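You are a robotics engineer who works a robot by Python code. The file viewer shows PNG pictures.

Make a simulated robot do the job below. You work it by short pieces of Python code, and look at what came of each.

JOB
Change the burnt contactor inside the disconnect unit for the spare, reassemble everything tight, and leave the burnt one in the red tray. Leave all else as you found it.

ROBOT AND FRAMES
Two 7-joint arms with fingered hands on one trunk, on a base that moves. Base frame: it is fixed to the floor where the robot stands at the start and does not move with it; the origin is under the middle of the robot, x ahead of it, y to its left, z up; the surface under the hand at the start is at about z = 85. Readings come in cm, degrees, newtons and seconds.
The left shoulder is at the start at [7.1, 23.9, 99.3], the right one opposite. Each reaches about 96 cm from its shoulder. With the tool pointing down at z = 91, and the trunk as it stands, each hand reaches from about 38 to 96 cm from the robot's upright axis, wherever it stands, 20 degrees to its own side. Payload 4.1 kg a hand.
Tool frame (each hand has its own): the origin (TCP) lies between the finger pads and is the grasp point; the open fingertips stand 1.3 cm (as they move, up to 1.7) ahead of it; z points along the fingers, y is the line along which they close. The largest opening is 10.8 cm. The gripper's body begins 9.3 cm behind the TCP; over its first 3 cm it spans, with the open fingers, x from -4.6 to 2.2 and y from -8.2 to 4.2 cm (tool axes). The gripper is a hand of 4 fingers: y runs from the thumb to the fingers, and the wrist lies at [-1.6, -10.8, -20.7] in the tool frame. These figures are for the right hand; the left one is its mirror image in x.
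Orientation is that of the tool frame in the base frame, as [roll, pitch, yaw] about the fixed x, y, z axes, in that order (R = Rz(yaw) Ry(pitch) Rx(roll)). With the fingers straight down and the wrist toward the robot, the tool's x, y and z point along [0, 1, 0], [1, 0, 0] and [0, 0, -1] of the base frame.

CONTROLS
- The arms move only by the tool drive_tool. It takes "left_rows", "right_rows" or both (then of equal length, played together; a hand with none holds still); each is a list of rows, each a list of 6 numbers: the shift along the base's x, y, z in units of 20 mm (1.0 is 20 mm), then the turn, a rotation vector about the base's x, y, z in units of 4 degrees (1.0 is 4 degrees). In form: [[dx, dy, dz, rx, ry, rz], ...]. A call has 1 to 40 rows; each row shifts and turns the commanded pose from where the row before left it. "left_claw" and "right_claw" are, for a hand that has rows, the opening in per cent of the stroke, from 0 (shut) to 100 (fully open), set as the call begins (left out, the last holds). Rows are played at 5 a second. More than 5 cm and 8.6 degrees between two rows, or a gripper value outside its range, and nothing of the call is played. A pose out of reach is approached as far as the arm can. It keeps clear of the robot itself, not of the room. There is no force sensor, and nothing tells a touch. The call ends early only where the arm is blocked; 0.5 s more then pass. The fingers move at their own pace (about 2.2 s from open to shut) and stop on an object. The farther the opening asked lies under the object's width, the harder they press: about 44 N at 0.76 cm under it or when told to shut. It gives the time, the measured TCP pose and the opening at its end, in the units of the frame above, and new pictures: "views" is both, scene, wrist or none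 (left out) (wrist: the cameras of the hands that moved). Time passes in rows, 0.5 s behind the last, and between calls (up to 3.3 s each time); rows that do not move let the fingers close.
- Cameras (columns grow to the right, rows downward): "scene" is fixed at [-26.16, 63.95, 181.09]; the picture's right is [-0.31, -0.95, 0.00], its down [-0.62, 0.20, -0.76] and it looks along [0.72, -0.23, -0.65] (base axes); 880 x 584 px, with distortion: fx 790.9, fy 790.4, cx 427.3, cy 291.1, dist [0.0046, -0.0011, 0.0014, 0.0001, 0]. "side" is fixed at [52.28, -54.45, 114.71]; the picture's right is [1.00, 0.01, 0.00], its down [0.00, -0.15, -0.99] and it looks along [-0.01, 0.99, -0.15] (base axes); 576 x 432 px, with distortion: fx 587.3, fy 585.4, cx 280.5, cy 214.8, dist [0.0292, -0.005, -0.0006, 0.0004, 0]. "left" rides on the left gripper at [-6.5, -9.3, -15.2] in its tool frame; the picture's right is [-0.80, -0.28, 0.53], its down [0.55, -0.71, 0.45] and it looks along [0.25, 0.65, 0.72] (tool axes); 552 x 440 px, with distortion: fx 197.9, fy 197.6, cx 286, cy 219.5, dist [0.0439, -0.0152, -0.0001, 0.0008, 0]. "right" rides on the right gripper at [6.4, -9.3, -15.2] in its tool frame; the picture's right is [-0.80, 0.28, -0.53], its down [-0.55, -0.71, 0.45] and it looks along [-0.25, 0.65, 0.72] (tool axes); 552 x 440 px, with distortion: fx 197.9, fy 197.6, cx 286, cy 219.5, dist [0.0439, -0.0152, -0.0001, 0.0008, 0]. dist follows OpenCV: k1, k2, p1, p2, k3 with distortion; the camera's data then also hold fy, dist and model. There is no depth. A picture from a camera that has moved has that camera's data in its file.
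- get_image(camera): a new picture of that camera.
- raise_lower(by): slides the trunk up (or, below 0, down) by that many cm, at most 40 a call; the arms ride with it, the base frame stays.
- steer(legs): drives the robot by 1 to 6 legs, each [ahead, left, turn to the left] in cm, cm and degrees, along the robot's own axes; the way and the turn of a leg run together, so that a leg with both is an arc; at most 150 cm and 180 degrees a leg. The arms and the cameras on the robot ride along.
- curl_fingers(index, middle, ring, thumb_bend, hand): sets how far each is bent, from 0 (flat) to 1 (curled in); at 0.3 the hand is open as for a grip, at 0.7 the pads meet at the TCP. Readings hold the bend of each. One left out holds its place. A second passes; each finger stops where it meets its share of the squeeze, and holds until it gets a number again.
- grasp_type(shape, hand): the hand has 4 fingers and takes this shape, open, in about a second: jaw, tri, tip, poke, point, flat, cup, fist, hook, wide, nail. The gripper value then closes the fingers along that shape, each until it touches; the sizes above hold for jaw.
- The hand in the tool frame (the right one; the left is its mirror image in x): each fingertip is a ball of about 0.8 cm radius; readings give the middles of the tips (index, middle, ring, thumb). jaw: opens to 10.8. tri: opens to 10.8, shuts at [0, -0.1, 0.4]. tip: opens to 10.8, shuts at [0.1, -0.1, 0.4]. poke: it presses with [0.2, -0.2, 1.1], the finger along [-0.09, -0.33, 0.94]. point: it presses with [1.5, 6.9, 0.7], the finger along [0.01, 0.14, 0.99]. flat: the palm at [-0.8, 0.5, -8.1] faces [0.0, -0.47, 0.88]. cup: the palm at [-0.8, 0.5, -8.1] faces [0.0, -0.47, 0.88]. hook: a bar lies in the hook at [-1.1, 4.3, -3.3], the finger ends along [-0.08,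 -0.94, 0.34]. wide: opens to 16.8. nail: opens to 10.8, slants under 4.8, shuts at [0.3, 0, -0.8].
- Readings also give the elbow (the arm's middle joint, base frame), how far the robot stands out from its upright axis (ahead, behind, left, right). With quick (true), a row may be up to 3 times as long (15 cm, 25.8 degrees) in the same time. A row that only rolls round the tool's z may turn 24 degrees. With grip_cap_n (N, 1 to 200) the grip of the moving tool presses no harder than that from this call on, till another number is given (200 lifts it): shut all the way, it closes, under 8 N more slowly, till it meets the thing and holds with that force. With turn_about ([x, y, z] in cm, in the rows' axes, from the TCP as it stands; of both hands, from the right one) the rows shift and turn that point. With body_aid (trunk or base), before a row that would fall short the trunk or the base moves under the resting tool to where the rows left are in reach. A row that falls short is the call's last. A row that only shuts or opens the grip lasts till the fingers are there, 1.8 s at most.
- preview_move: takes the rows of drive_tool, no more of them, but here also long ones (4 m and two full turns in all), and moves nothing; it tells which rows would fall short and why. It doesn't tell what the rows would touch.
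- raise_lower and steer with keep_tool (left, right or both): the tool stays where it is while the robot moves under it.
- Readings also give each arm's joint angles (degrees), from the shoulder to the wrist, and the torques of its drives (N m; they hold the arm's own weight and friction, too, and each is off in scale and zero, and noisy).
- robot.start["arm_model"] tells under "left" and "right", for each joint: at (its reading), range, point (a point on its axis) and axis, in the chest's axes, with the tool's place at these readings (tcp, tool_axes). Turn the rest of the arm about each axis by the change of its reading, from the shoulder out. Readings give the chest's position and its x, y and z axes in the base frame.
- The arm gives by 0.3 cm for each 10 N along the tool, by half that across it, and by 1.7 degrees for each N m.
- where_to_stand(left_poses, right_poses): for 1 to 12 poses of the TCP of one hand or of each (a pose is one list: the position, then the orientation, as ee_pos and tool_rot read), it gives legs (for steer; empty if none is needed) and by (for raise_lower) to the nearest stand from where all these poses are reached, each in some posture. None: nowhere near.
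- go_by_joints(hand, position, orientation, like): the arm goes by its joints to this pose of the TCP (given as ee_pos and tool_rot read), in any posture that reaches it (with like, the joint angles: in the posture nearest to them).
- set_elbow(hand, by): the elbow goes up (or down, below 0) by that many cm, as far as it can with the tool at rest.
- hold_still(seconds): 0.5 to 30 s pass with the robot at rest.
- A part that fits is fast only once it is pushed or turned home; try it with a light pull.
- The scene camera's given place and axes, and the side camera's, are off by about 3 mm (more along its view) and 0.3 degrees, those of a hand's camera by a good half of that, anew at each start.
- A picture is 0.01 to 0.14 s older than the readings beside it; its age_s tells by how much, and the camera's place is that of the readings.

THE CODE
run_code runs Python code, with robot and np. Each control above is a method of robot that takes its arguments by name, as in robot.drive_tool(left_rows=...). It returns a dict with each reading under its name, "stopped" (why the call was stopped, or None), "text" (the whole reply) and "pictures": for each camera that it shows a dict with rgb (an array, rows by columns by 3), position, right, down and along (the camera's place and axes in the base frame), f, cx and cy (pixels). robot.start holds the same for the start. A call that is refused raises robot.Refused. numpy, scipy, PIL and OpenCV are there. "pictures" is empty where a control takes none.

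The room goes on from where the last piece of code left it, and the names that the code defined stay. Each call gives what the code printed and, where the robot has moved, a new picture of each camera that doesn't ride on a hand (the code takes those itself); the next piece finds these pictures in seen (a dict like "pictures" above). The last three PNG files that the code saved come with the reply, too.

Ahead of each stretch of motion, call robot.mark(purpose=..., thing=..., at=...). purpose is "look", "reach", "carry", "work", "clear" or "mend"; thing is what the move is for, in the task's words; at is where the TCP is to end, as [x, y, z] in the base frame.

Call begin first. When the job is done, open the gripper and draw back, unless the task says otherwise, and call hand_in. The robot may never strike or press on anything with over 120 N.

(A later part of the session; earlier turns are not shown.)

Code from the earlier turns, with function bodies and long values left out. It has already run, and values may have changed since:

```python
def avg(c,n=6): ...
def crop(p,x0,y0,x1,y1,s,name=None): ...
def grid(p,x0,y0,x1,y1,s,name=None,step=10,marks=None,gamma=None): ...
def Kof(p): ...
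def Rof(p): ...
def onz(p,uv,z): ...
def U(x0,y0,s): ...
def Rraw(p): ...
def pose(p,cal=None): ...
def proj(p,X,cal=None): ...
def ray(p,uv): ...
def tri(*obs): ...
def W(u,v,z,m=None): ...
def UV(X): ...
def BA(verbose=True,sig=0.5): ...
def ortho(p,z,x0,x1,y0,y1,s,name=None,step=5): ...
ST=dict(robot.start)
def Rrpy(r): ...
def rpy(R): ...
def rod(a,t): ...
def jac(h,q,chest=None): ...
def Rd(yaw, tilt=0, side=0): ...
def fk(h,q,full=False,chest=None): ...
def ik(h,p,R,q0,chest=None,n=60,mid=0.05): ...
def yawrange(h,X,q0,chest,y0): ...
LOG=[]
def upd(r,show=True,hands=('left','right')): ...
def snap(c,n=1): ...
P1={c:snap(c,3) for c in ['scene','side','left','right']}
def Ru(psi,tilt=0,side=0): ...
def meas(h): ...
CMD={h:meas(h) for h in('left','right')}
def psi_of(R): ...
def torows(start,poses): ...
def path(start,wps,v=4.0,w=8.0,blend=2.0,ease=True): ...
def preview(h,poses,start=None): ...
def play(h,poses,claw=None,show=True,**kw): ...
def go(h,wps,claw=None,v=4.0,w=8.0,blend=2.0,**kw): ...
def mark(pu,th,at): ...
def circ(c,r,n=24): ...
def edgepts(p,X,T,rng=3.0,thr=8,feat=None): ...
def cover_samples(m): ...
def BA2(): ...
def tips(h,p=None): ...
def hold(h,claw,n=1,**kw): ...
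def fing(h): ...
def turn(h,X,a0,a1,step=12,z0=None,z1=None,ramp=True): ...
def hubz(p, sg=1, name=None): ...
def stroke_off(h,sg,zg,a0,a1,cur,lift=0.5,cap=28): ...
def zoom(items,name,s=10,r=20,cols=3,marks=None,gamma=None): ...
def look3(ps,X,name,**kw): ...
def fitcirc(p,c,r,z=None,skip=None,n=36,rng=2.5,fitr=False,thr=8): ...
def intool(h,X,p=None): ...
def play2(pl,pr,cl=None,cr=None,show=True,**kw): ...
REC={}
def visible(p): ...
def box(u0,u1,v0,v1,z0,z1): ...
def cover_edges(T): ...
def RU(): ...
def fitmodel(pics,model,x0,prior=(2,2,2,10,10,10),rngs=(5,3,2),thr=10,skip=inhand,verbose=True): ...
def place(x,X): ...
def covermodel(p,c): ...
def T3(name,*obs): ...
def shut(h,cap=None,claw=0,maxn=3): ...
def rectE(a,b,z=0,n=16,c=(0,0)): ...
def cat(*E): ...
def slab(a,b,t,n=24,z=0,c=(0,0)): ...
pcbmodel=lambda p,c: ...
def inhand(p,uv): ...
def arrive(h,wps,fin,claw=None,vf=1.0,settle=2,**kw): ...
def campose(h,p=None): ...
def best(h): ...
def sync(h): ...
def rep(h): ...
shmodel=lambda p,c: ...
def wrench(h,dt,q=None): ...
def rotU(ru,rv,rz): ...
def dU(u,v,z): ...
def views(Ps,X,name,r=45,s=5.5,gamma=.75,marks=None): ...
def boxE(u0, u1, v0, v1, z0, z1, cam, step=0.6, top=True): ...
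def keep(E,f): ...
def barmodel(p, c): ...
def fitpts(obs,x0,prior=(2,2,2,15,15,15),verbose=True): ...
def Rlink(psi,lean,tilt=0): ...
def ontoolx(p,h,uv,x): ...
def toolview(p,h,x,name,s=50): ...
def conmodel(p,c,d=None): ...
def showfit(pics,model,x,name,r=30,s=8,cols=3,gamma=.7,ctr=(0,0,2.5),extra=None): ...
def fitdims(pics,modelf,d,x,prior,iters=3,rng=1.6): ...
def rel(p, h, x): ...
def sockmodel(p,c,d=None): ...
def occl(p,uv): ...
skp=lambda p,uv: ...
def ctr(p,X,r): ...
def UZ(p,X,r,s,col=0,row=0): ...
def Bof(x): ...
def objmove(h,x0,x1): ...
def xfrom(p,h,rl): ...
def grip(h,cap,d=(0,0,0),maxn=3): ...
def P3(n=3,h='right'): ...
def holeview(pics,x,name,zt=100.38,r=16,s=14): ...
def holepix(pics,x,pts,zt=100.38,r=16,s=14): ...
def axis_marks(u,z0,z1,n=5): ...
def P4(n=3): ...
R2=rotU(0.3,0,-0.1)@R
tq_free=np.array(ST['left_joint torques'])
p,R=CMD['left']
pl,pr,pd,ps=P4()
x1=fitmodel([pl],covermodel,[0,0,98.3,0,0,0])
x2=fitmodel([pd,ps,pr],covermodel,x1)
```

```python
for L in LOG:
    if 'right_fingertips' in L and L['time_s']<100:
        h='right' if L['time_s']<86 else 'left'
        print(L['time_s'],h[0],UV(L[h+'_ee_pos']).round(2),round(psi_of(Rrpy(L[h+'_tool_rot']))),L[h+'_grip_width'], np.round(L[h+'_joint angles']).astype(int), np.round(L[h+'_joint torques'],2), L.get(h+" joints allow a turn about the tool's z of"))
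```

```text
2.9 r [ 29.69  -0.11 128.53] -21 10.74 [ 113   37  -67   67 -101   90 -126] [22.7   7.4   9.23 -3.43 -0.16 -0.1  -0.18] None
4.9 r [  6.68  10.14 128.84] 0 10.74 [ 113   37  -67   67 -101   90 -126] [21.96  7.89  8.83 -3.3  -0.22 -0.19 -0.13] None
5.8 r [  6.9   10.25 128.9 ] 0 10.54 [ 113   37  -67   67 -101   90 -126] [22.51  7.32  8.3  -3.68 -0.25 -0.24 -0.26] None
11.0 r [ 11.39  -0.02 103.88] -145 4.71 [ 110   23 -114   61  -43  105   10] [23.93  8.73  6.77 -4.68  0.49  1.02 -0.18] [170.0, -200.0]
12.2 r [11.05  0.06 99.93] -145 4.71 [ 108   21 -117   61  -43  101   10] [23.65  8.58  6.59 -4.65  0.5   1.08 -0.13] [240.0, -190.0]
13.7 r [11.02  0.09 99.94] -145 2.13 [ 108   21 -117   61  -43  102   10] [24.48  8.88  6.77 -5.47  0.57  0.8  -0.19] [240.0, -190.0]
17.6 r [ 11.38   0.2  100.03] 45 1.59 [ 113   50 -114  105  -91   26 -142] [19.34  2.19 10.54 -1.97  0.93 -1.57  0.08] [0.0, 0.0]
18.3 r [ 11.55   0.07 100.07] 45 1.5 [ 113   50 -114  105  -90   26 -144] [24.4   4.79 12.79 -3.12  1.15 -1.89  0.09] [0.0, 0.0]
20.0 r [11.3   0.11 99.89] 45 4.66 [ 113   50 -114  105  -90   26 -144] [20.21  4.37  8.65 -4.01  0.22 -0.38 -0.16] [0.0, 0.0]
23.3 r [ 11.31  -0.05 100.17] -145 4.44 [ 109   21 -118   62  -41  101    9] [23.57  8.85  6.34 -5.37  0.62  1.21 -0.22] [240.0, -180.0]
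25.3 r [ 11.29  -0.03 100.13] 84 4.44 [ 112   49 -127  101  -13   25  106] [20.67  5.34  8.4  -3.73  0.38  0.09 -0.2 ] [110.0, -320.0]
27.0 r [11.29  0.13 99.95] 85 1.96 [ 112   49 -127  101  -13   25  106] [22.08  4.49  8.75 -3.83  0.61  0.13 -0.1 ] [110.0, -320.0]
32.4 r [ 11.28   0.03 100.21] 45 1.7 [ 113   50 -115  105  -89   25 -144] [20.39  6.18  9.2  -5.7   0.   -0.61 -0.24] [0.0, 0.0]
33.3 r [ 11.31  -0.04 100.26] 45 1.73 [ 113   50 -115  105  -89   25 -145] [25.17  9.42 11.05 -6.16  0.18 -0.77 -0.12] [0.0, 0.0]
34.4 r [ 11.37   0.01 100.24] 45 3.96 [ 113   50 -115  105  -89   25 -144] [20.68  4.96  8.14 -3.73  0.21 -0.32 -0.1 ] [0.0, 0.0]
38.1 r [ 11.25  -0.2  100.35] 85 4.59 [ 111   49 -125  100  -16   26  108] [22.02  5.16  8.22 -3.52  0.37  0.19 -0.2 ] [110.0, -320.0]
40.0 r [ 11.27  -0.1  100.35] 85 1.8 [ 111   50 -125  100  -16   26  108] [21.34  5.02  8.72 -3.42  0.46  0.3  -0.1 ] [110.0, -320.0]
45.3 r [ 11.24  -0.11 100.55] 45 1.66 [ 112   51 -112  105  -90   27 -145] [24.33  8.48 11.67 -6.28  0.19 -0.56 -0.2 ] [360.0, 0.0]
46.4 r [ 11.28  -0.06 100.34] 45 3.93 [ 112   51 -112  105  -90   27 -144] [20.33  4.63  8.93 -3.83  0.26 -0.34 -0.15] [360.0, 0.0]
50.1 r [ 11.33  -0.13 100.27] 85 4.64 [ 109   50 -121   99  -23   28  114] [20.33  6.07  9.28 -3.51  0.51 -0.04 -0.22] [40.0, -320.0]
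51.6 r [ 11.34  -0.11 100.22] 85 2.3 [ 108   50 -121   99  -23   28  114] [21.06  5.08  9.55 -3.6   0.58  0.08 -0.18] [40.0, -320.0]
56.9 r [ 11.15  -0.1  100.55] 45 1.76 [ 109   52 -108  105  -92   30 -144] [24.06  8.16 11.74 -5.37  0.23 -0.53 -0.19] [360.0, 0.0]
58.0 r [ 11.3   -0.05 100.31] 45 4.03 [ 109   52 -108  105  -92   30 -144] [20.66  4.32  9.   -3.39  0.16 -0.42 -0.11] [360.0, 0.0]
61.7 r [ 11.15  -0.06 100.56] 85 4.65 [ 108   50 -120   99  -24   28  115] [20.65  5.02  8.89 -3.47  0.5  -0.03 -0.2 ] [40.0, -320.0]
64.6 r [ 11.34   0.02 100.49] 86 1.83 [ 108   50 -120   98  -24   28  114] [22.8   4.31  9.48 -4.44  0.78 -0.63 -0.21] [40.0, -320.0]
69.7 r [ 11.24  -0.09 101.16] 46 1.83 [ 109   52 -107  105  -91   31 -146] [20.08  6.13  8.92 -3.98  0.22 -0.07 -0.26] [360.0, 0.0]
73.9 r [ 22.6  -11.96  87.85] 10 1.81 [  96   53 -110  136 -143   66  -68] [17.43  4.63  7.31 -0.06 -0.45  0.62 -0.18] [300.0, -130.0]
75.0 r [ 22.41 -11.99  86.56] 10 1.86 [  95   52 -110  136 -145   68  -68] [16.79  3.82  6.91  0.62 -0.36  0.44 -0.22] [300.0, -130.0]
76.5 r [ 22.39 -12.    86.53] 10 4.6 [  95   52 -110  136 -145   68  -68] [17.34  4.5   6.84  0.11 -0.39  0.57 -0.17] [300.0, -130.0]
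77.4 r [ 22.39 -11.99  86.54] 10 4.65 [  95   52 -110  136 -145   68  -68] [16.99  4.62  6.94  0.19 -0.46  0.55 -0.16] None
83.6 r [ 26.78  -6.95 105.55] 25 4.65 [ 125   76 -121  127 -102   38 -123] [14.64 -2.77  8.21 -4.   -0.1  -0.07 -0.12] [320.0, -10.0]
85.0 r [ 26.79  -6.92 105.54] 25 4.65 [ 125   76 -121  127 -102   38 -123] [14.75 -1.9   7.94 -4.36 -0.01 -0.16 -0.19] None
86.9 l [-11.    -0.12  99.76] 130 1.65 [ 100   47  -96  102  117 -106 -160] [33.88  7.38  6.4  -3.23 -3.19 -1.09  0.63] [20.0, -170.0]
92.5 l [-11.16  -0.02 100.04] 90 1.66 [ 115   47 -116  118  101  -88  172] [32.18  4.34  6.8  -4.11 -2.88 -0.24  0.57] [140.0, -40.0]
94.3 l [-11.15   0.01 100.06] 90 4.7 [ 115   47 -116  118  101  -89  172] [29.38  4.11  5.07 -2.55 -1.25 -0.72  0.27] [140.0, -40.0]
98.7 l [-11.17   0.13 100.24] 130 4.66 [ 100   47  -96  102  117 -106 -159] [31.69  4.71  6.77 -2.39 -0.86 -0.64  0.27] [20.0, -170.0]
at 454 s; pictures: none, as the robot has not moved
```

```python
NR=W(22.55,-11.9,86.55); NL=W(-22.6,7.0,86.55)
items=[(P_,proj(P_,NR)[0]) for P_ in (pd,ps,pr)]+[(P_,proj(P_,NL)[0]) for P_ in (pl,ps,REC['nutL_tab'][1])]
zoom(items,'a.png',r=26,s=9,cols=3,marks=np.vstack([NR,NL,circ(NR,1.5,12),circ(NL,1.5,12)]),gamma=.8)
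for L in LOG:
    if 'right_fingertips' in L and 86<=L['time_s']<122:
        h='left'
        print(L['time_s'],h[0],UV(L[h+'_ee_pos']).round(2),round(psi_of(Rrpy(L[h+'_tool_rot']))),L[h+'_grip_width'], np.round(L[h+'_joint angles']).astype(int), np.round(L[h+'_joint torques'],2))
print(robot.start['arm_model']['right'])
```

```text
86.9 l [-11.    -0.12  99.76] 130 1.65 [ 100   47  -96  102  117 -106 -160] [33.88  7.38  6.4  -3.23 -3.19 -1.09  0.63]
92.5 l [-11.16  -0.02 100.04] 90 1.66 [ 115   47 -116  118  101  -88  172] [32.18  4.34  6.8  -4.11 -2.88 -0.24  0.57]
94.3 l [-11.15   0.01 100.06] 90 4.7 [ 115   47 -116  118  101  -89  172] [29.38  4.11  5.07 -2.55 -1.25 -0.72  0.27]
98.7 l [-11.17   0.13 100.24] 130 4.66 [ 100   47  -96  102  117 -106 -159] [31.69  4.71  6.77 -2.39 -0.86 -0.64  0.27]
100.6 l [-10.95   0.26 100.15] 130 2.42 [ 100   47  -96  102  117 -106 -160] [31.3   4.96  6.35 -2.22 -0.76 -1.1   0.29]
106.1 l [-11.01   0.06 100.32] 82 1.96 [ 105   51 -104  122   92  -98  169] [29.72  6.03  6.63 -2.71 -3.01 -0.85  0.61]
107.8 l [-11.08   0.16 100.39] 82 4.62 [ 105   51 -103  122   92  -98  169] [29.07  4.33  6.11 -1.78 -1.47 -0.71  0.21]
111.8 l [-11.21   0.21 100.26] 130 4.62 [ 100   48  -95  102  117 -107 -159] [31.23  4.72  7.31 -1.35 -1.06 -0.78  0.28]
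113.3 l [-11.22   0.24 100.26] 130 2.32 [ 100   48  -95  102  117 -107 -159] [31.31  5.09  6.96 -2.2  -1.21 -0.83  0.4 ]
118.7 l [-10.98   0.08 100.45] 83 1.93 [ 106   51 -104  122   93  -97  169] [31.78  3.62  7.02 -2.74 -2.73 -0.74  0.47]
120.5 l [-11.17   0.27 100.63] 82 4.46 [ 107   51 -104  121   93  -98  168] [28.83  3.92  6.28 -1.81 -1.46 -0.73  0.23]
{'at': [112.7, 36.98, -67.05, 67.07, -100.65, 90.37, -125.98], 'range': [[-66.0, 170.0], [-23.0, 147.0], [-147.0, 147.0], [2.0, 144.0], [-164.0, 164.0], [-115.0, 115.0], [-172.0, 172.0]], 'point': [[6.66, -16.77, 0.02], [8.65, -23.24, 2.89], [18.61, -25.73, 8.05], [42.26, -28.49, 20.75], [49.51, -21.78, 25.64], [55.71, 0.2, 30.62], [59.05, 0.21, 26.25]], 'axis': [[-0.001, -0.9559, 0.2936], [0.3889, -0.2709, -0.8806], [0.8665, -0.217, 0.4494], [-0.4801, -0.1162, 0.8695], [0.4633, 0.8081, 0.3638], [-0.6434, 0.589, -0.489], [0.6065, 0.0023, -0.7951]], 'slides': [False, False, False, False, False, False, False], 'tcp': [66.66, 1.88, 10.0], 'tool_axes': [[0.0001, 1.0, 0.003], [1.0, -0.0001, 0.0058], [0.0058, 0.003, -1.0]], 'ax': array([[-0.  , -0.96,  0.29],
       [ 0.39, -0.27, -0.88],
       [ 0.87, -0.22,  0.45],
       [-0.48, -0.12,  0.87],
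       [ 0.46,  0.81,  0.36],
       [-0.64,  0.59, -0.49],
       [ 0.61,  0.  , -0.8 ]]), 'pt': array([[  6.66, -16.77,   0.02],
       [  8.65, -23.24,   2.89],
       [ 18.61, -25.73,   8.05],
       [ 42.26, -28.49,  20.75],
       [ 49.51, -21.78,  25.64],
       [ 55.71,   0.2 ,  30.62],
       [ 59.05,   0.21,  26.25]]), 'rg': array([[ -66.,  170.],
       [ -23.,  147.],
       [-147.,  147.],
       [   2.,  144.],
       [-164.,  164.],
       [-115.,  115.],
       [-172.,  172.]])}
at 454 s; pictures: a.png
```

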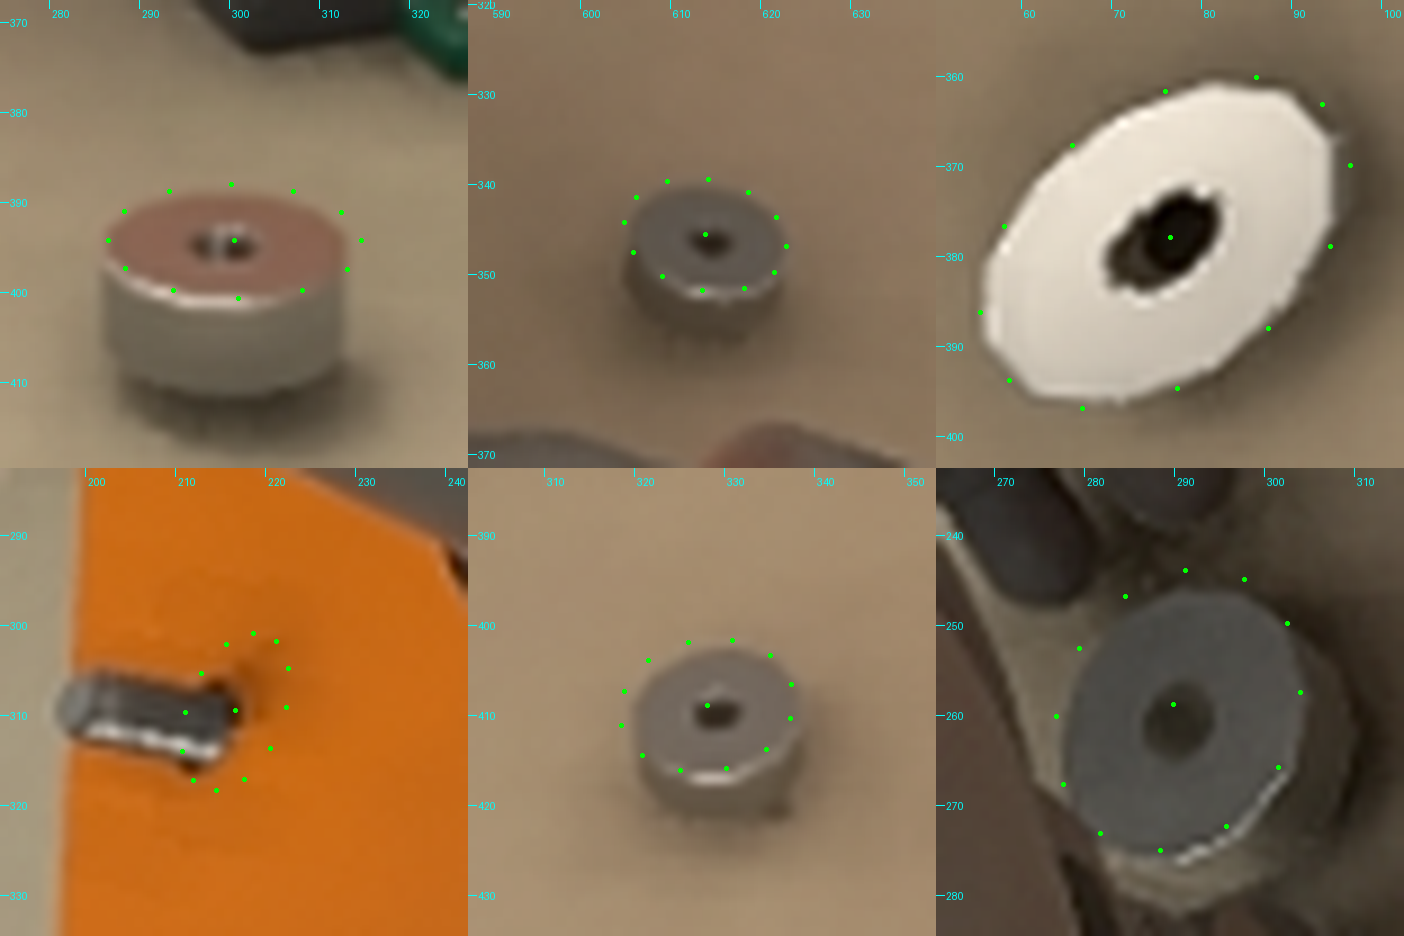

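```python
nR=T3('nutR',(pd,UZ(pd,NR,26,9,0,0)(223,245)),(ps,UZ(ps,NR,26,9,1,0)(710,243)),(pr,UZ(pr,NR,26,9,2,0)(1163,242)))
pt=REC['nutL_tab'][1]
nL=T3('nutL',(ps,UZ(ps,NL,26,9,1,1)(717,714)),(pt,UZ(pt,NL,26,9,2,1)(1179,720)))
mark('clear','cover',W(-0.3,0.2,104))
p,R=CMD['left']; g=UV(p)
play('left',[(p+dU(0,0,z),R) for z in (0.1,0.2,0.35)],claw=44,show=False); fing('left')
mark('reach','right thumb nut',W(nR[0],nR[1]+0.1,86.6))
p,R=CMD['left']; g=UV(p)
pll=path(CMD['left'],[(W(g[0],g[1],102),R,1.5),(W(g[0]-1,g[1]+0.3,104.6),Ru(0),2.5),(W(-18,5,104.4),Ru(4),3.5),(W(nL[0]-0.1,nL[1]+0.3,100),Ru(5),3),(W(nL[0]+0.1,nL[1]+0.4,89.5),Ru(5),2.5)],blend=1.5)
prr=path(CMD['right'],[(W(nR[0]+0.4,nR[1]+1.5,95),Ru(11),1.9),(W(nR[0]+0.05,nR[1]+0.1,89.0),Ru(10),1.4)],blend=2)
n=max(len(prr),len(pll))+2; print(len(prr),len(pll))
prr+= [prr[-1]]*(n-len(prr)); pll=pll+[pll[-1]]*(n-len(pll))
for p_,R_ in pll: print(UV(p_).round(1), end=' ')
r=robot.preview_move(left_rows=torows(CMD['left'],pll),right_rows=torows(CMD['right'],prr)); print(r['text'][:100])
if 'every row' in r['text']:
    play2(pll,prr,None,44)
    pl,pr,pd,ps=P4()
    print(UV(campose('right',pr)[0]),UV(campose('left',pl)[0]))
    for P_,n_ in ((pr,nR),(pl,nL)):
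        c=fitcirc(P_,W(n_[0],n_[1],86.5),0.4); print(UV(c[0]),c[1:])
    zoom([(pr,proj(pr,W(*nR))[0]),(pl,proj(pl,W(*nL))[0]),(pd,proj(pd,W(*nR))[0])],'a.png',r=40,s=6,cols=3,marks=np.vstack([W(*nR),W(*nL),circ(W(*nR),1.45,12),circ(W(*nL),1.45,12)]),gamma=.8)
    fitmodel([pd,ps],covermodel,[0,0,98.33,0,0,0])
```

```text
nutR [ 22.52 -12.    86.47] [(0.4, 0.2), (-0.3, -0.2), (-0.3, 0.0)]
nutL [-22.58   6.8   86.54] [(-0.2, -0.3), (0.1, 0.2)]
 tips [[-0.86, 2.22, 0.46], [1.02, 2.34, 0.41], [2.73, -0.52, -6.68], [0.14, -2.27, 0.36]] bend [0.6, 0.59, 0.99, 0.59] tq [27.01, 4.18, 6.67, -0.85, -1.75, -0.22, 0.19]
16 16
[ -0.1   0.5 100.6] [ -0.3   0.5 102. ] [ -1.1   0.7 103.8] [ -3.4   1.3 104.6] [ -6.8   2.2 104.5] [-10.    3.  104.5] [-13.2   3.8 104.5] [-16.4   4.6 104.4] [-19.    5.5 103.4] [-21.    6.3 101.6] [-22.4   7.   99.6] [-22.6   7.1  97.2] [-22.6   7.1  94.9] [-22.5   7.2  92.5] [-22.5   7.2  90.3] [-22.5   7.2  89.5] [-22.5   7.2  89.5] [-22.5   7.2  89.5] every row is in reach
left fingertips at the last pose, as now bent (base frame): [[57.9, 54.0, 89.0
left t 459.9 uv [-22.76   7.07  89.28] psi 5.0 err [-0.28 -0.13 -0.22] rerr [0.02 0.24 0.01] w 4.7 q [  84.   74. -112.  118.   34.  -47.   98.]
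right t 459.9 uv [ 22.45 -11.81  89.45] psi 10.2 err [-0.12  0.08  0.45] rerr [0.41 0.21 0.22] w 4.63 q [  90.   58. -100.  137. -140.   69.  -77.]
[ 22.46 -11.89  89.47] [-22.81   7.09  89.32]
[ 22.56 -11.94  86.5 ] (0.4, 36, np.float64(0.10855789128129753))
[-22.67   6.94  86.5 ] (0.4, 36, np.float64(0.060102381547740176))
fit [-0.09  0.08 98.33 -0.09  0.04 -0.02]  side n75 med0.14 scene n86 med0.15
at 460 s; pictures: scene, side, a.png
```

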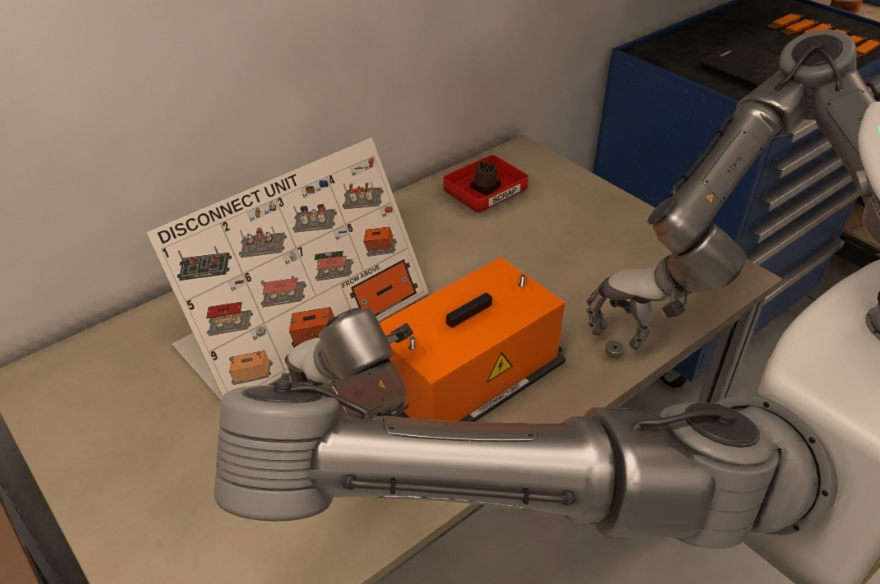

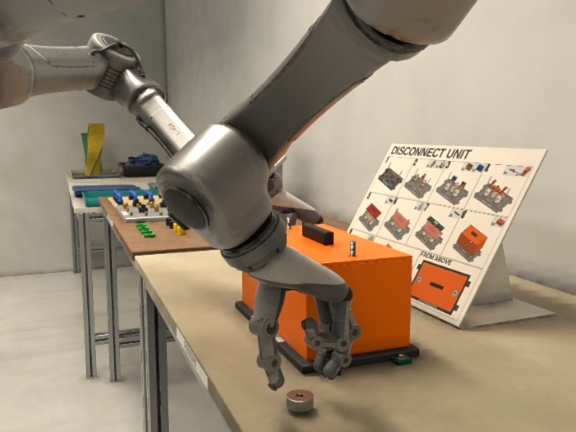

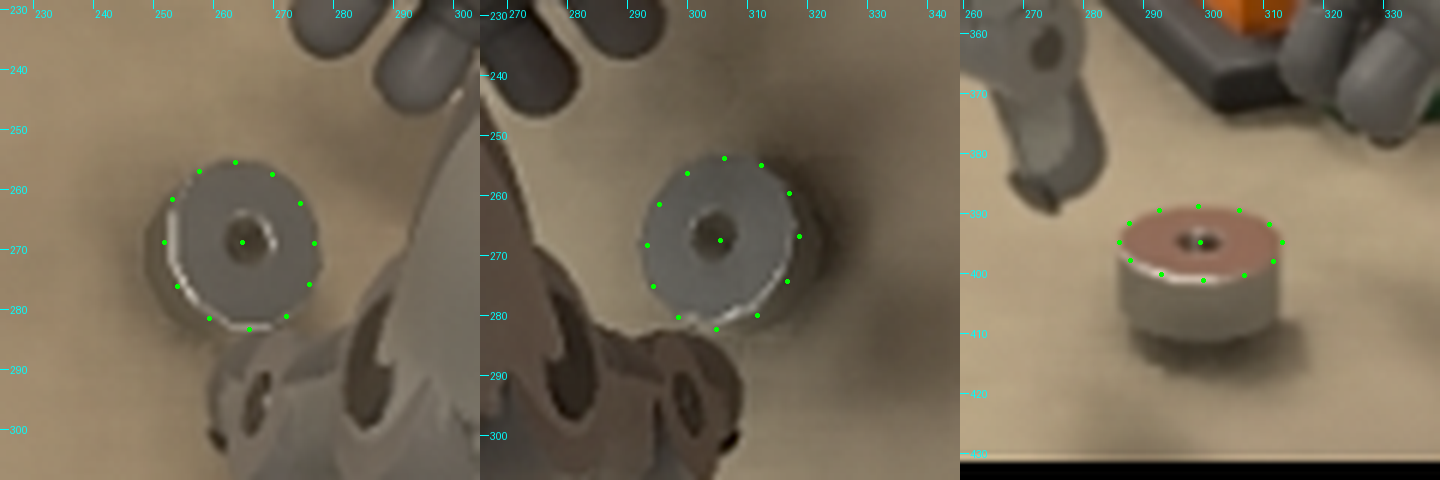

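```python
p,R=CMD['right']
poses=[(p+dU(0.17,0.0,-z),R) for z in (0.6,1.6,2.4,2.78)]
play('right',poses)
pr=snap('right',2); T=campose('right',pr); c=fitcirc(pr,W(nR[0],nR[1],86.5),0.4); rl=(c[0]-T[0])@T[1]; print(UV(T[0]),UV(c[0]),rl)
zc=(UV(T[0])[2]+UV(meas('right')[0])[2])/2
grip('right',20,(0,0,float(np.clip(86.58-zc,-0.15,0.2))))
pr=snap('right',3); pd=snap('side',3); T=campose('right',pr); c=fitcirc(pr,c[0],0.4); rl=(c[0]-T[0])@T[1]; print(UV(T[0]),UV(c[0]),rl)
zoom([(pr,proj(pr,W(*nR))[0]),(pd,proj(pd,W(*nR))[0])],'a.png',r=35,s=8,cols=2,marks=np.vstack([c[0],circ(c[0],1.45,12)]),gamma=.8)
```

```text
right t 461.0 uv [ 22.72 -12.07  86.57] psi 10.3 err [-0.02 -0.17  0.35] rerr [0.41 0.32 0.26] w 4.63 q [  86.   57. -101.  136. -144.   70.  -76.]
[ 22.67 -12.12  86.53] [ 22.49 -12.05  86.5 ] [0.17 0.1  0.03]
right t 463.6 uv [ 22.65 -11.86  86.54] psi 10.3 err [-0.09  0.04  0.3 ] rerr [0.37 0.18 0.28] w 1.97 q [  86.   57. -101.  136. -144.   70.  -76.]
 tips [[0.93, 1.71, 0.3], [-0.97, 1.37, 0.31], [-2.7, -0.62, -7.02], [-0.11, -2.02, 0.25]] bend [0.63, 0.66, 1.0, 0.61] tq [16.44, 4.57, 7.8, 0.5, -0.47, 0.46, -0.17]
[ 22.71 -11.86  86.52] [ 22.51 -11.95  86.5 ] [ 0.22 -0.05  0.02]
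at 464 s; pictures: scene, side, a.png
```

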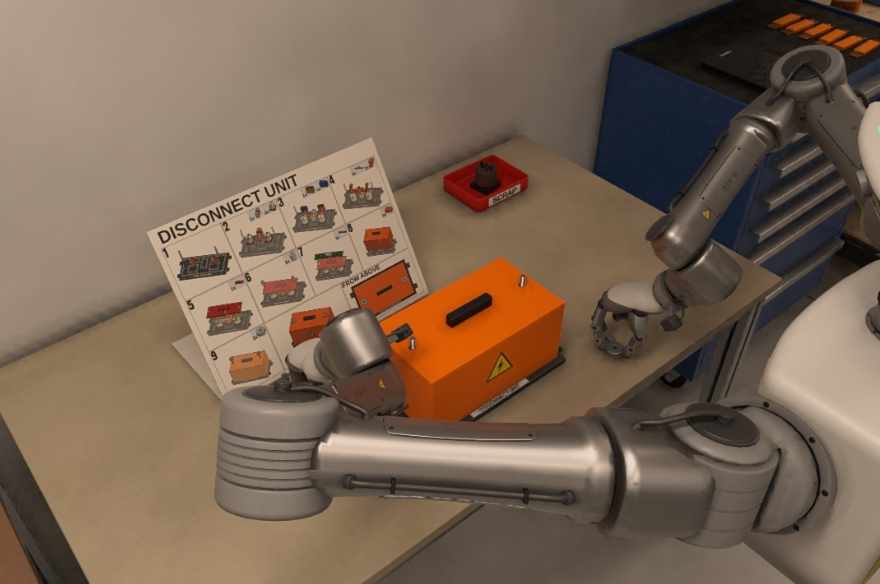

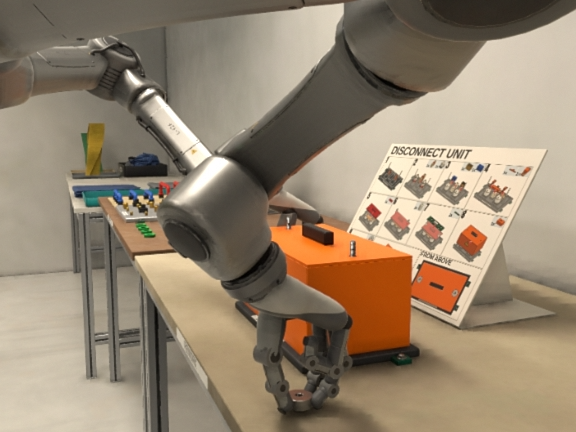

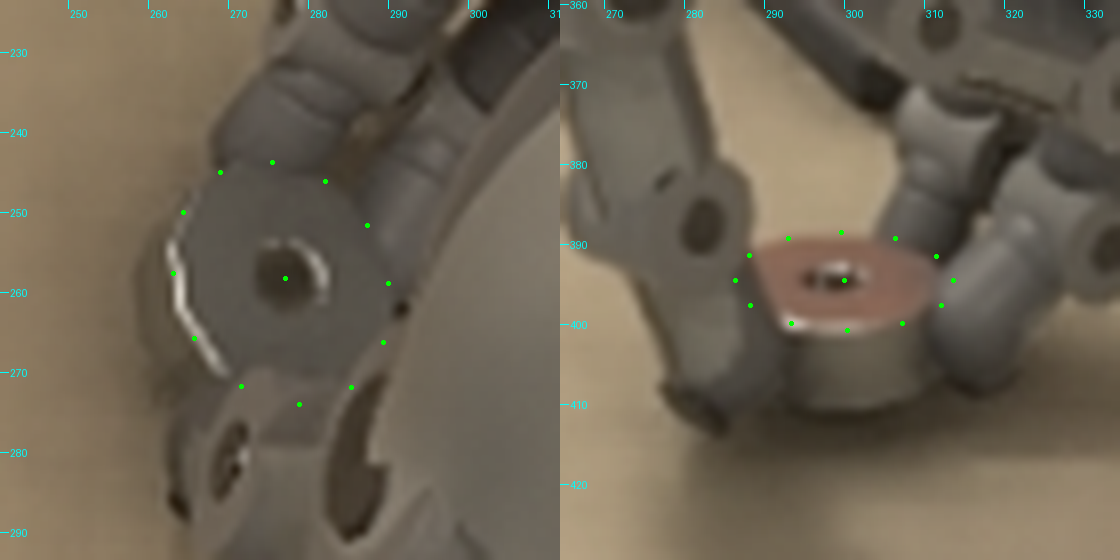

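```python
rlN=np.array([0.2,-0.07,0.02])
def tcp_for(X,R,rl): return X-R@rl
mark('carry','right thumb nut',W(11.3,0.1,100.5))
p,R=CMD['right']; g=UV(p)
R45=Ru(44); Xh=tcp_for(W(11.22,0,102.25),R45,rlN)
wps=[(W(g[0],g[1],89.5),R,1.8),(W(21.5,-10.5,100.5),Ru(22),3.2),(W(18,-6.5,104),Ru(32),3),(Xh+dU(0.4,-0.4,1.7),R45,2.4),(Xh,R45,1.0)]
poses=path(CMD['right'],wps,blend=1.5)
for p_,R_ in poses: print(UV(p_).round(1), end=' ')
ok=arrive('right',wps,None,settle=2,blend=1.5); fing('right')
Pv=P3(); pr,pd,ps=Pv['right'],Pv['side'],Pv['scene']
T=campose('right',pr); Xn=T[0]+T[1]@rlN; print(UV(T[0]),UV(Xn))
Xs=W(11.22,0,101.6)
look3([pr,pd,ps],Xs,'a.png',r=26,s=10,gamma=.85,marks=np.vstack([axis_marks(11.22,99.38,103.38),circ(Xn,1.45,12)]))
print(ST.get("right joints allow a turn about the tool's z of"))
```

```text
[ 22.7 -11.9  86.8] [ 22.7 -11.9  88.4] [ 22.6 -11.7  90.6] [ 22.3 -11.4  93.5] [ 21.9 -11.   96.6] [ 21.5 -10.5  99.5] [ 20.4  -9.2 101.6] [ 18.8  -7.4 103.2] [ 17.2  -5.7 104. ] [ 15.6  -4.1 104. ] [ 13.9  -2.4 104. ] [ 12.4  -0.9 103.9] [ 11.6  -0.1 103.4] [ 11.4   0.1 102.6] [ 11.3   0.2 102.3] right t 467.5 uv [ 11.42   0.13 102.73] psi 44.3 err [ 0.11 -0.06  0.46] rerr [0.11 0.31 0.34] w 1.79 q [ 105.   55.  -99.  106.  -93.   38. -146.]
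 tips [[0.99, 1.65, 0.45], [-0.96, 1.39, 0.39], [-2.76, -0.41, -7.14], [-0.07, -1.97, 0.25]] bend [0.62, 0.66, 1.0, 0.61] tq [20.9, 5.56, 9.81, -3.04, 0.28, -0.45, -0.17]
[ 11.44   0.07 102.81] [ 11.34  -0.12 102.79]
[360.0, -10.0]
at 468 s; pictures: scene, side, a.png
```

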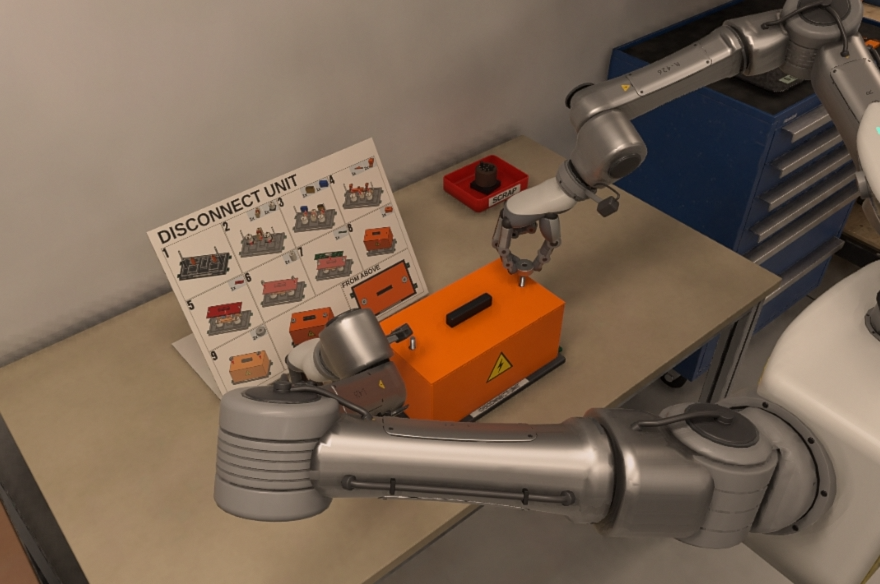

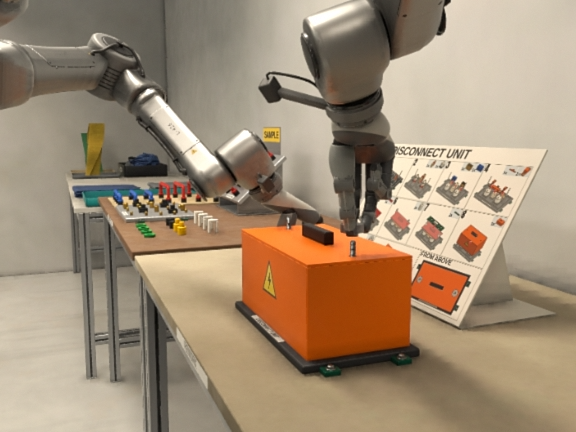

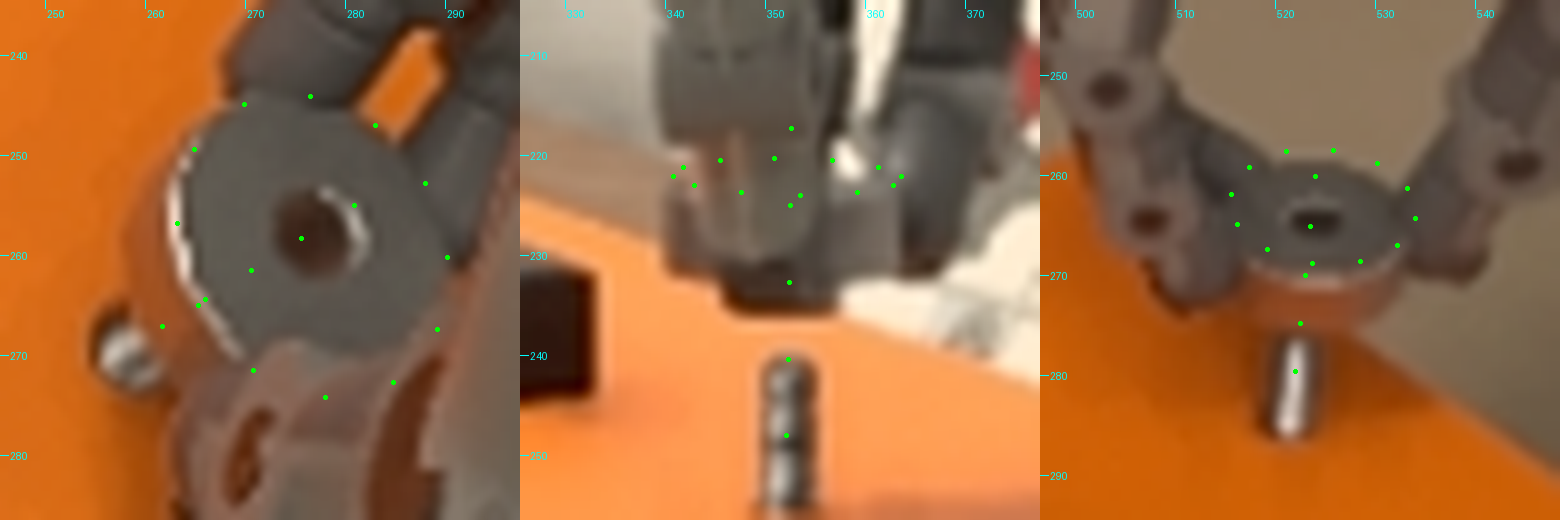

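```python
tq_free=np.array(ST['right_joint torques'])
p,R=CMD['right']; R2=rotU(0.7,0,0)@R; p2=p+dU(0.0,0.1,0)
play('right',[(p2+dU(0,0,-z),R2) for z in (0.1,0.3,0.5,0.7,0.9,1.05)]); fing('right')
print('F',wrench('right',np.array(ST['right_joint torques'])-tq_free)[:2])
Pv=P3(); pr,pd,ps=Pv['right'],Pv['side'],Pv['scene']
look3([pr,pd,ps],W(11.22,0,101),'a.png',r=26,s=10,gamma=.85,marks=np.vstack([axis_marks(11.22,99.38,102.38,4)]))
```

```text
right t 469.2 uv [ 11.28   0.35 101.54] psi 44.3 err [-0.03  0.06  0.32] rerr [0.17 0.33 0.34] w 1.81 q [ 104.   54. -100.  106.  -96.   37. -144.]
 tips [[0.97, 1.73, 0.38], [-0.96, 1.39, 0.39], [-2.76, -0.41, -7.14], [-0.05, -1.9, 0.3]] bend [0.63, 0.66, 1.0, 0.61] tq [21.09, 5.29, 9.94, -2.97, 0.21, -0.47, -0.18]
F (array([-0.31,  0.06, -0.03]), array([ 0.02, -0.03,  0.  ]))
at 469 s; pictures: scene, side, a.png
```

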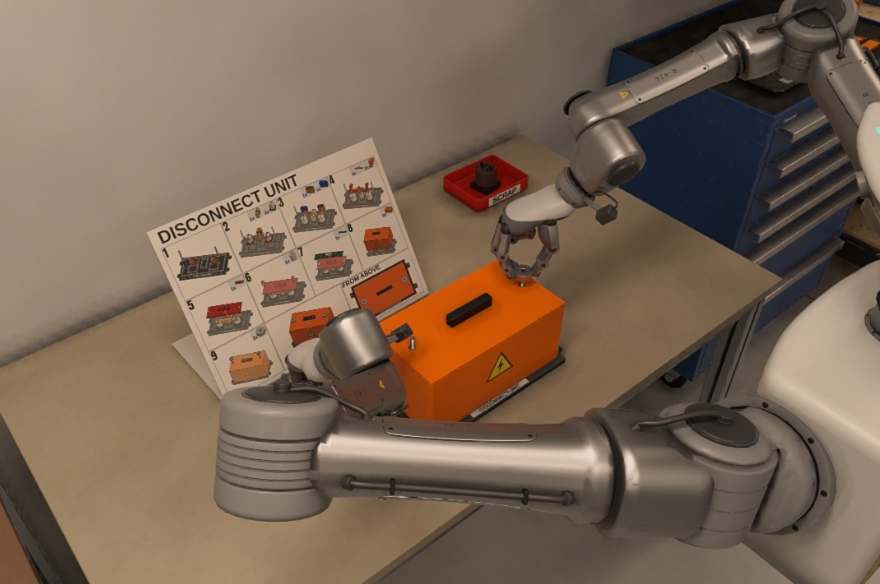

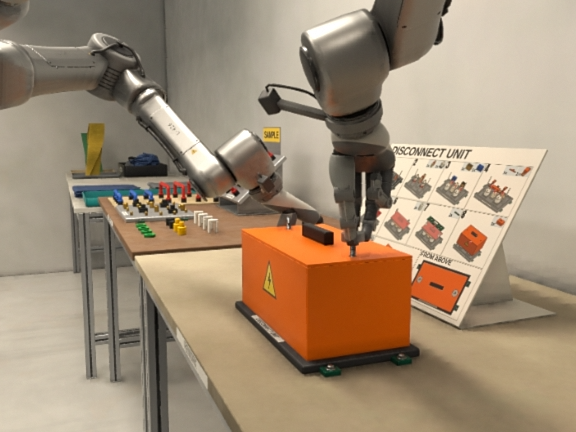

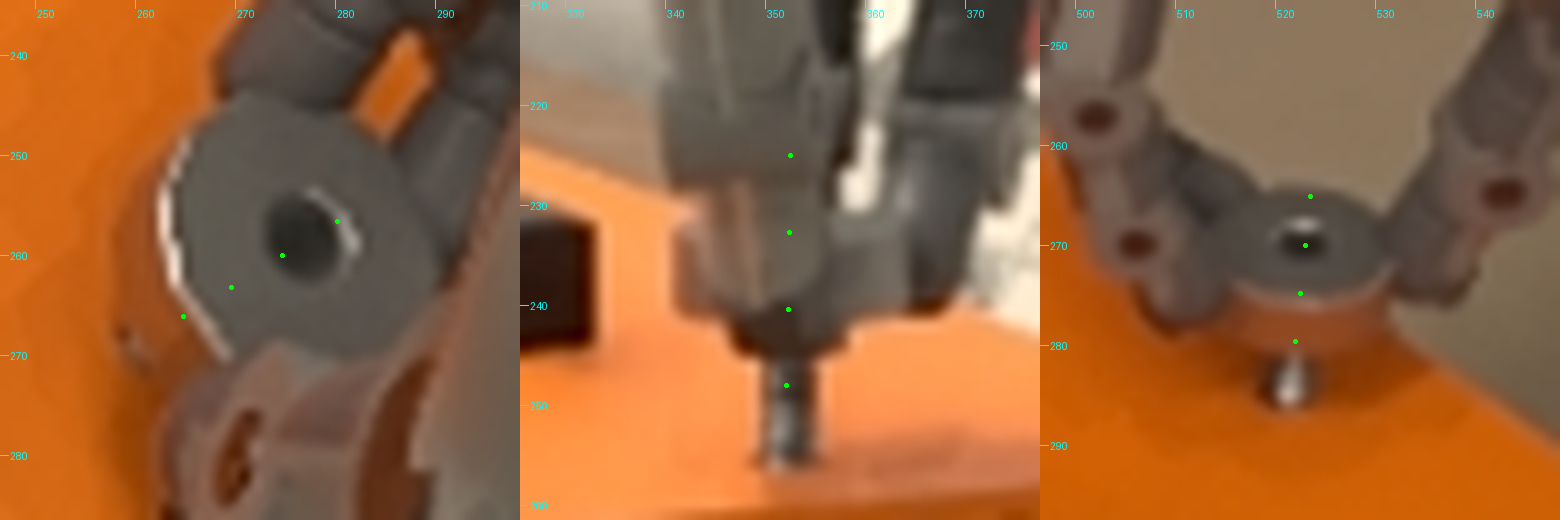

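```python
mark('work','right thumb nut',W(11.25,0.1,99.95))
p,R=CMD['right']
play('right',[(p+dU(0.02,-0.02,-z),R) for z in (0.25,0.55,0.8,1.0,1.12)]); fing('right')
print('F',wrench('right',np.array(ST['right_joint torques'])-tq_free)[:2])
Pv=P3(); pr,pd,ps=Pv['right'],Pv['side'],Pv['scene']
look3([pr,pd,ps],W(11.22,0,100),'a.png',r=26,s=10,gamma=.85,marks=np.vstack([axis_marks(11.22,98.38,101.38,4)]))
```

```text
right t 470.7 uv [ 11.37   0.33 100.52] psi 44.4 err [0.03 0.06 0.42] rerr [0.22 0.28 0.37] w 1.84 q [ 103.   54. -100.  106.  -97.   36. -142.]
 tips [[0.97, 1.73, 0.38], [-0.96, 1.39, 0.39], [-2.76, -0.41, -7.14], [-0.05, -1.9, 0.3]] bend [0.63, 0.67, 1.0, 0.61] tq [18.91, 3.92, 9.2, -1.99, 0.51, -0.13, -0.18]
F (array([-0.76, -1.59, -2.96]), array([-0.01, -0.07,  0.01]))
at 471 s; pictures: scene, side, a.png
```

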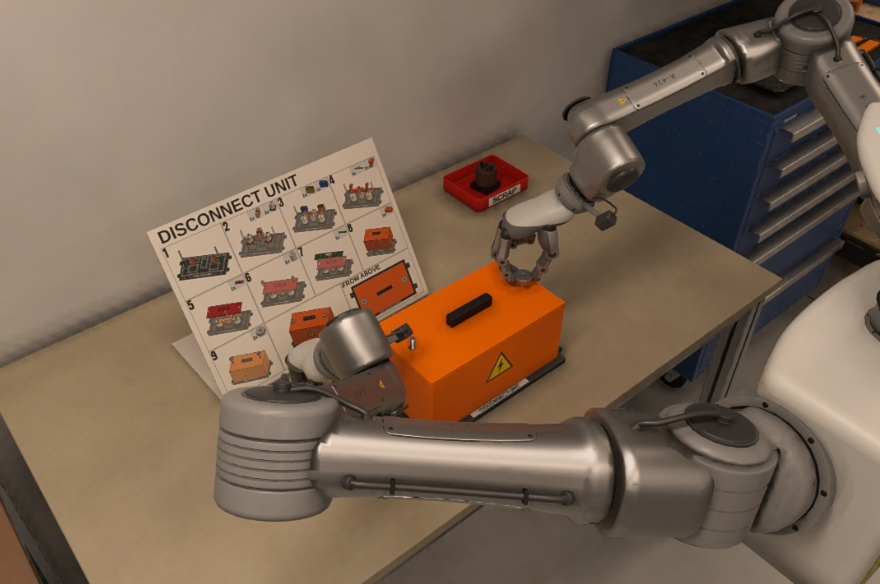

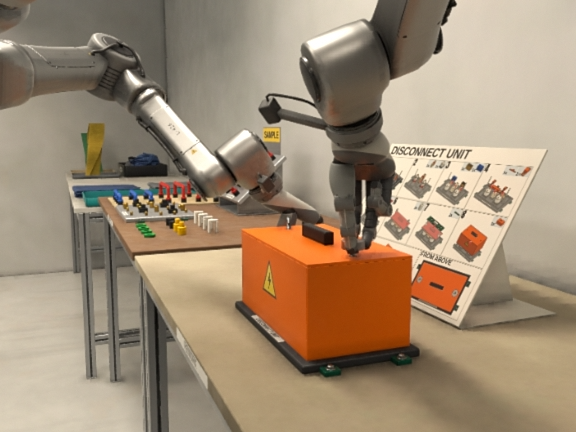

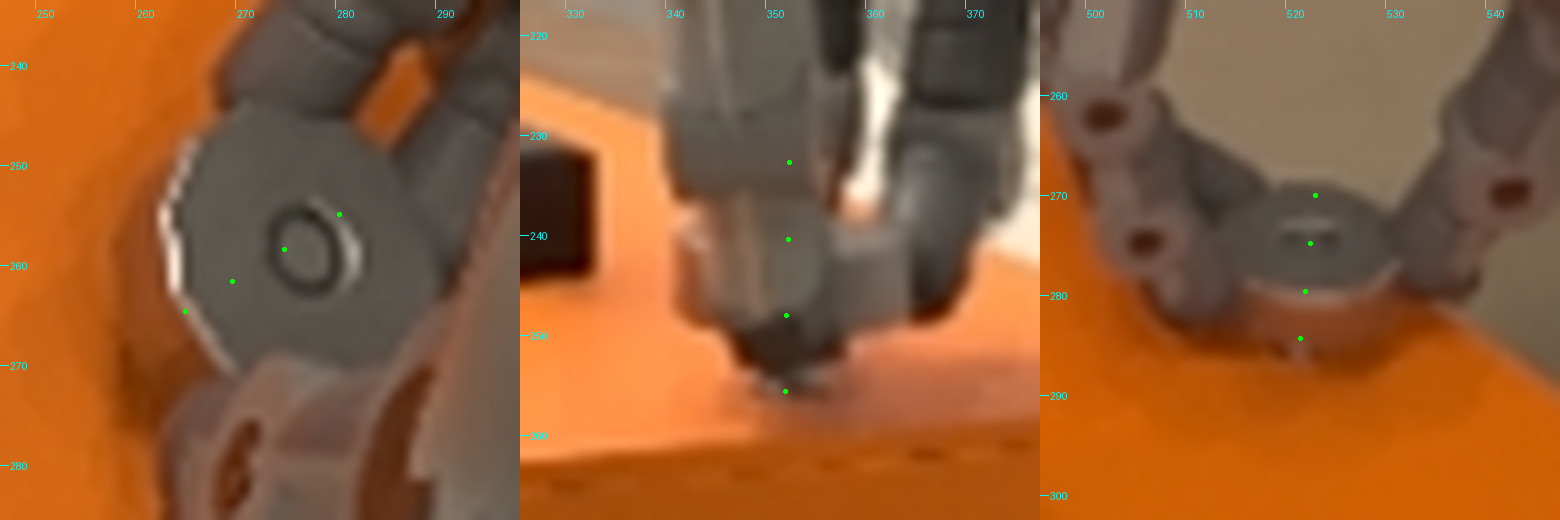

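```python
def turnabout(h,Xc,rl,a0,a1,step,dz=0,ramp=True):
    n=int(np.ceil(abs(a1-a0)/step))+(1 if ramp else 0); w=np.ones(n)
    if ramp and n>2: w[0]=w[-1]=.5
    t=np.cumsum(w)/w.sum(); rl=np.array([rl[0],rl[1],0.])
    return [(np.array(Xc)+np.array([0,0,dz*s])-Ru(a0+(a1-a0)*s)@rl,Ru(a0+(a1-a0)*s)) for s in t]
rlN=np.array([0.25,-0.1,0]); p,R=CMD['right']; Xc=p+R@rlN; print(UV(Xc))
Xc=W(11.2,0.02,UV(Xc)[2])
poses=turnabout('right',Xc,rlN,44,-275,15,dz=-0.15)
r=robot.preview_move(right_rows=torows(CMD['right'],poses)); print(r['text'][:100])
if 'every row' in r['text']:
    play('right',poses); fing('right')
    Pv=P3(); pr,pd,ps=Pv['right'],Pv['side'],Pv['scene']
    look3([pr,pd,ps],W(11.22,0,100),'a.png',r=26,s=10,gamma=.85,marks=np.vstack([axis_marks(11.22,98.38,101.38,4)]))
```

```text
[ 11.22   0.02 100.1 ]
every row is in reach
right fingertips at the last pose, as now bent (base frame): [[59.8, 21.3, 99.
right t 475.8 uv [ 11.13   0.4  100.38] psi 85.4 err [0.01 0.13 0.43] rerr [0.14 0.49 0.37] w 1.84 q [ 104.   52. -114.   97.  -32.   31.  121.]
 tips [[1.04, 1.62, 0.37], [-0.96, 1.39, 0.39], [-2.76, -0.41, -7.14], [-0.05, -1.9, 0.3]] bend [0.64, 0.67, 1.0, 0.6] tq [19.42, 2.49, 8.68, -0.18, 0.75, 0.95, -0.07]
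at 476 s; pictures: scene, side, a.png
```

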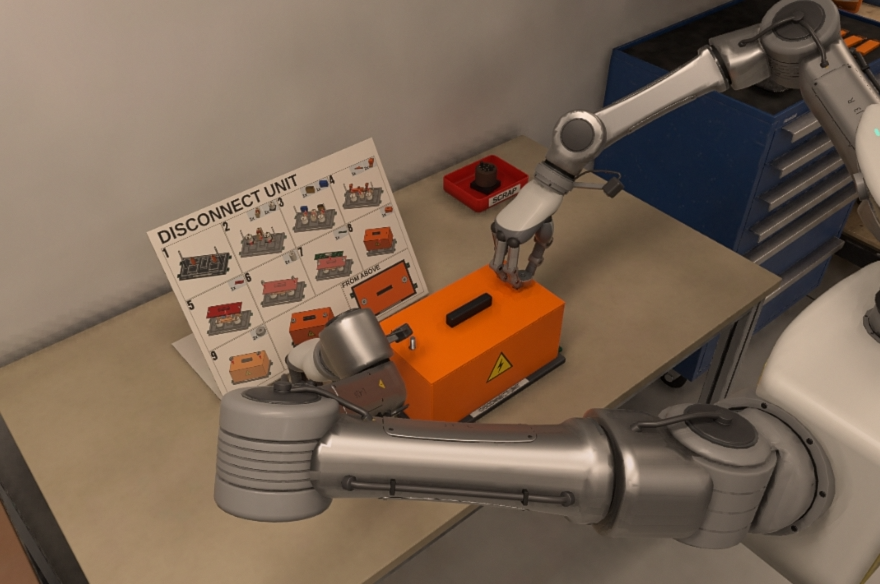

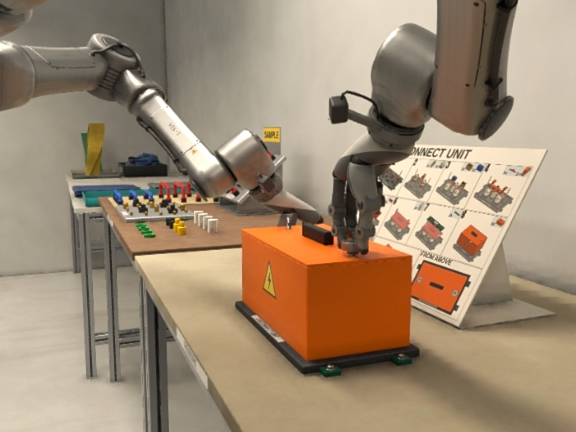

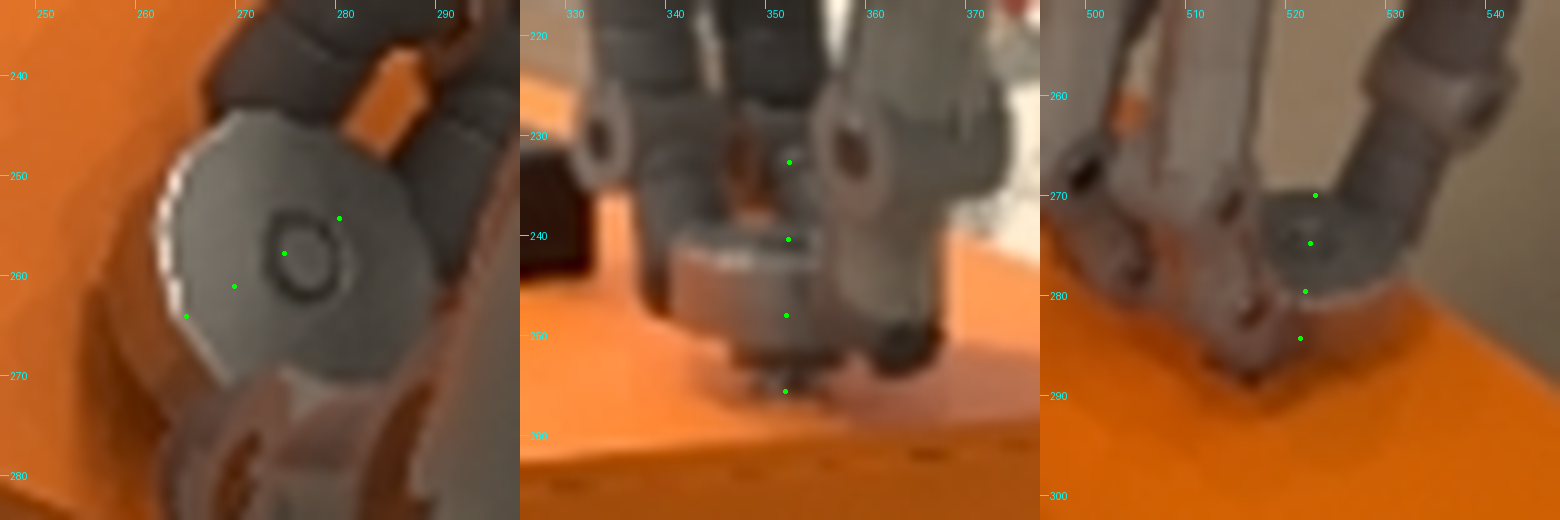

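```python
def nutz(pd,sg,name=None):
    # vertical edge profile of the nut against the cover in the side camera
    X=W(sg*11.22,0,99.4); uv=proj(pd,X)[0]
    return uv
rl0=np.array([0.0,-0.1,0])
def windback(h,sg,zc,cur,a0,off=(0,0),claw=42):
    Xc=W(sg*11.22+off[0],off[1],zc)
    P0=(Xc-Ru(cur)@rl0,Ru(cur)); p,R=CMD[h]
    play(h,[(p,R),(p,R),((p+P0[0])/2,P0[1])],claw=claw,show=False)
    play(h,turnabout(h,Xc,rl0,cur,a0,22))
    return Xc
Xc=windback('right',1,100.05,-275,44,off=(-0.03,-0.03))
Pv=P3(4); pr,pd,ps=Pv['right'],Pv['side'],Pv['scene']
print(UV(campose('right',pr)[0]),UV(meas('right')[0]))
look3([pr,pd,ps,P1['side']],W(11.22,0,100),'a.png',r=20,s=11,cols=4,gamma=.85,marks=np.vstack([axis_marks(11.22,98.38,101.38,4)]))
```

```text
right t 481.8 uv [ 11.05  -0.02 100.32] psi 44.3 err [-0.07 -0.06  0.27] rerr [-0.02 -0.01  0.3 ] w 4.65 q [ 108.   52. -107.  106.  -95.   32. -141.]
[ 11.12  -0.12 100.37] [ 10.97   0.07 100.27]
at 482 s; pictures: scene, side, a.png
```

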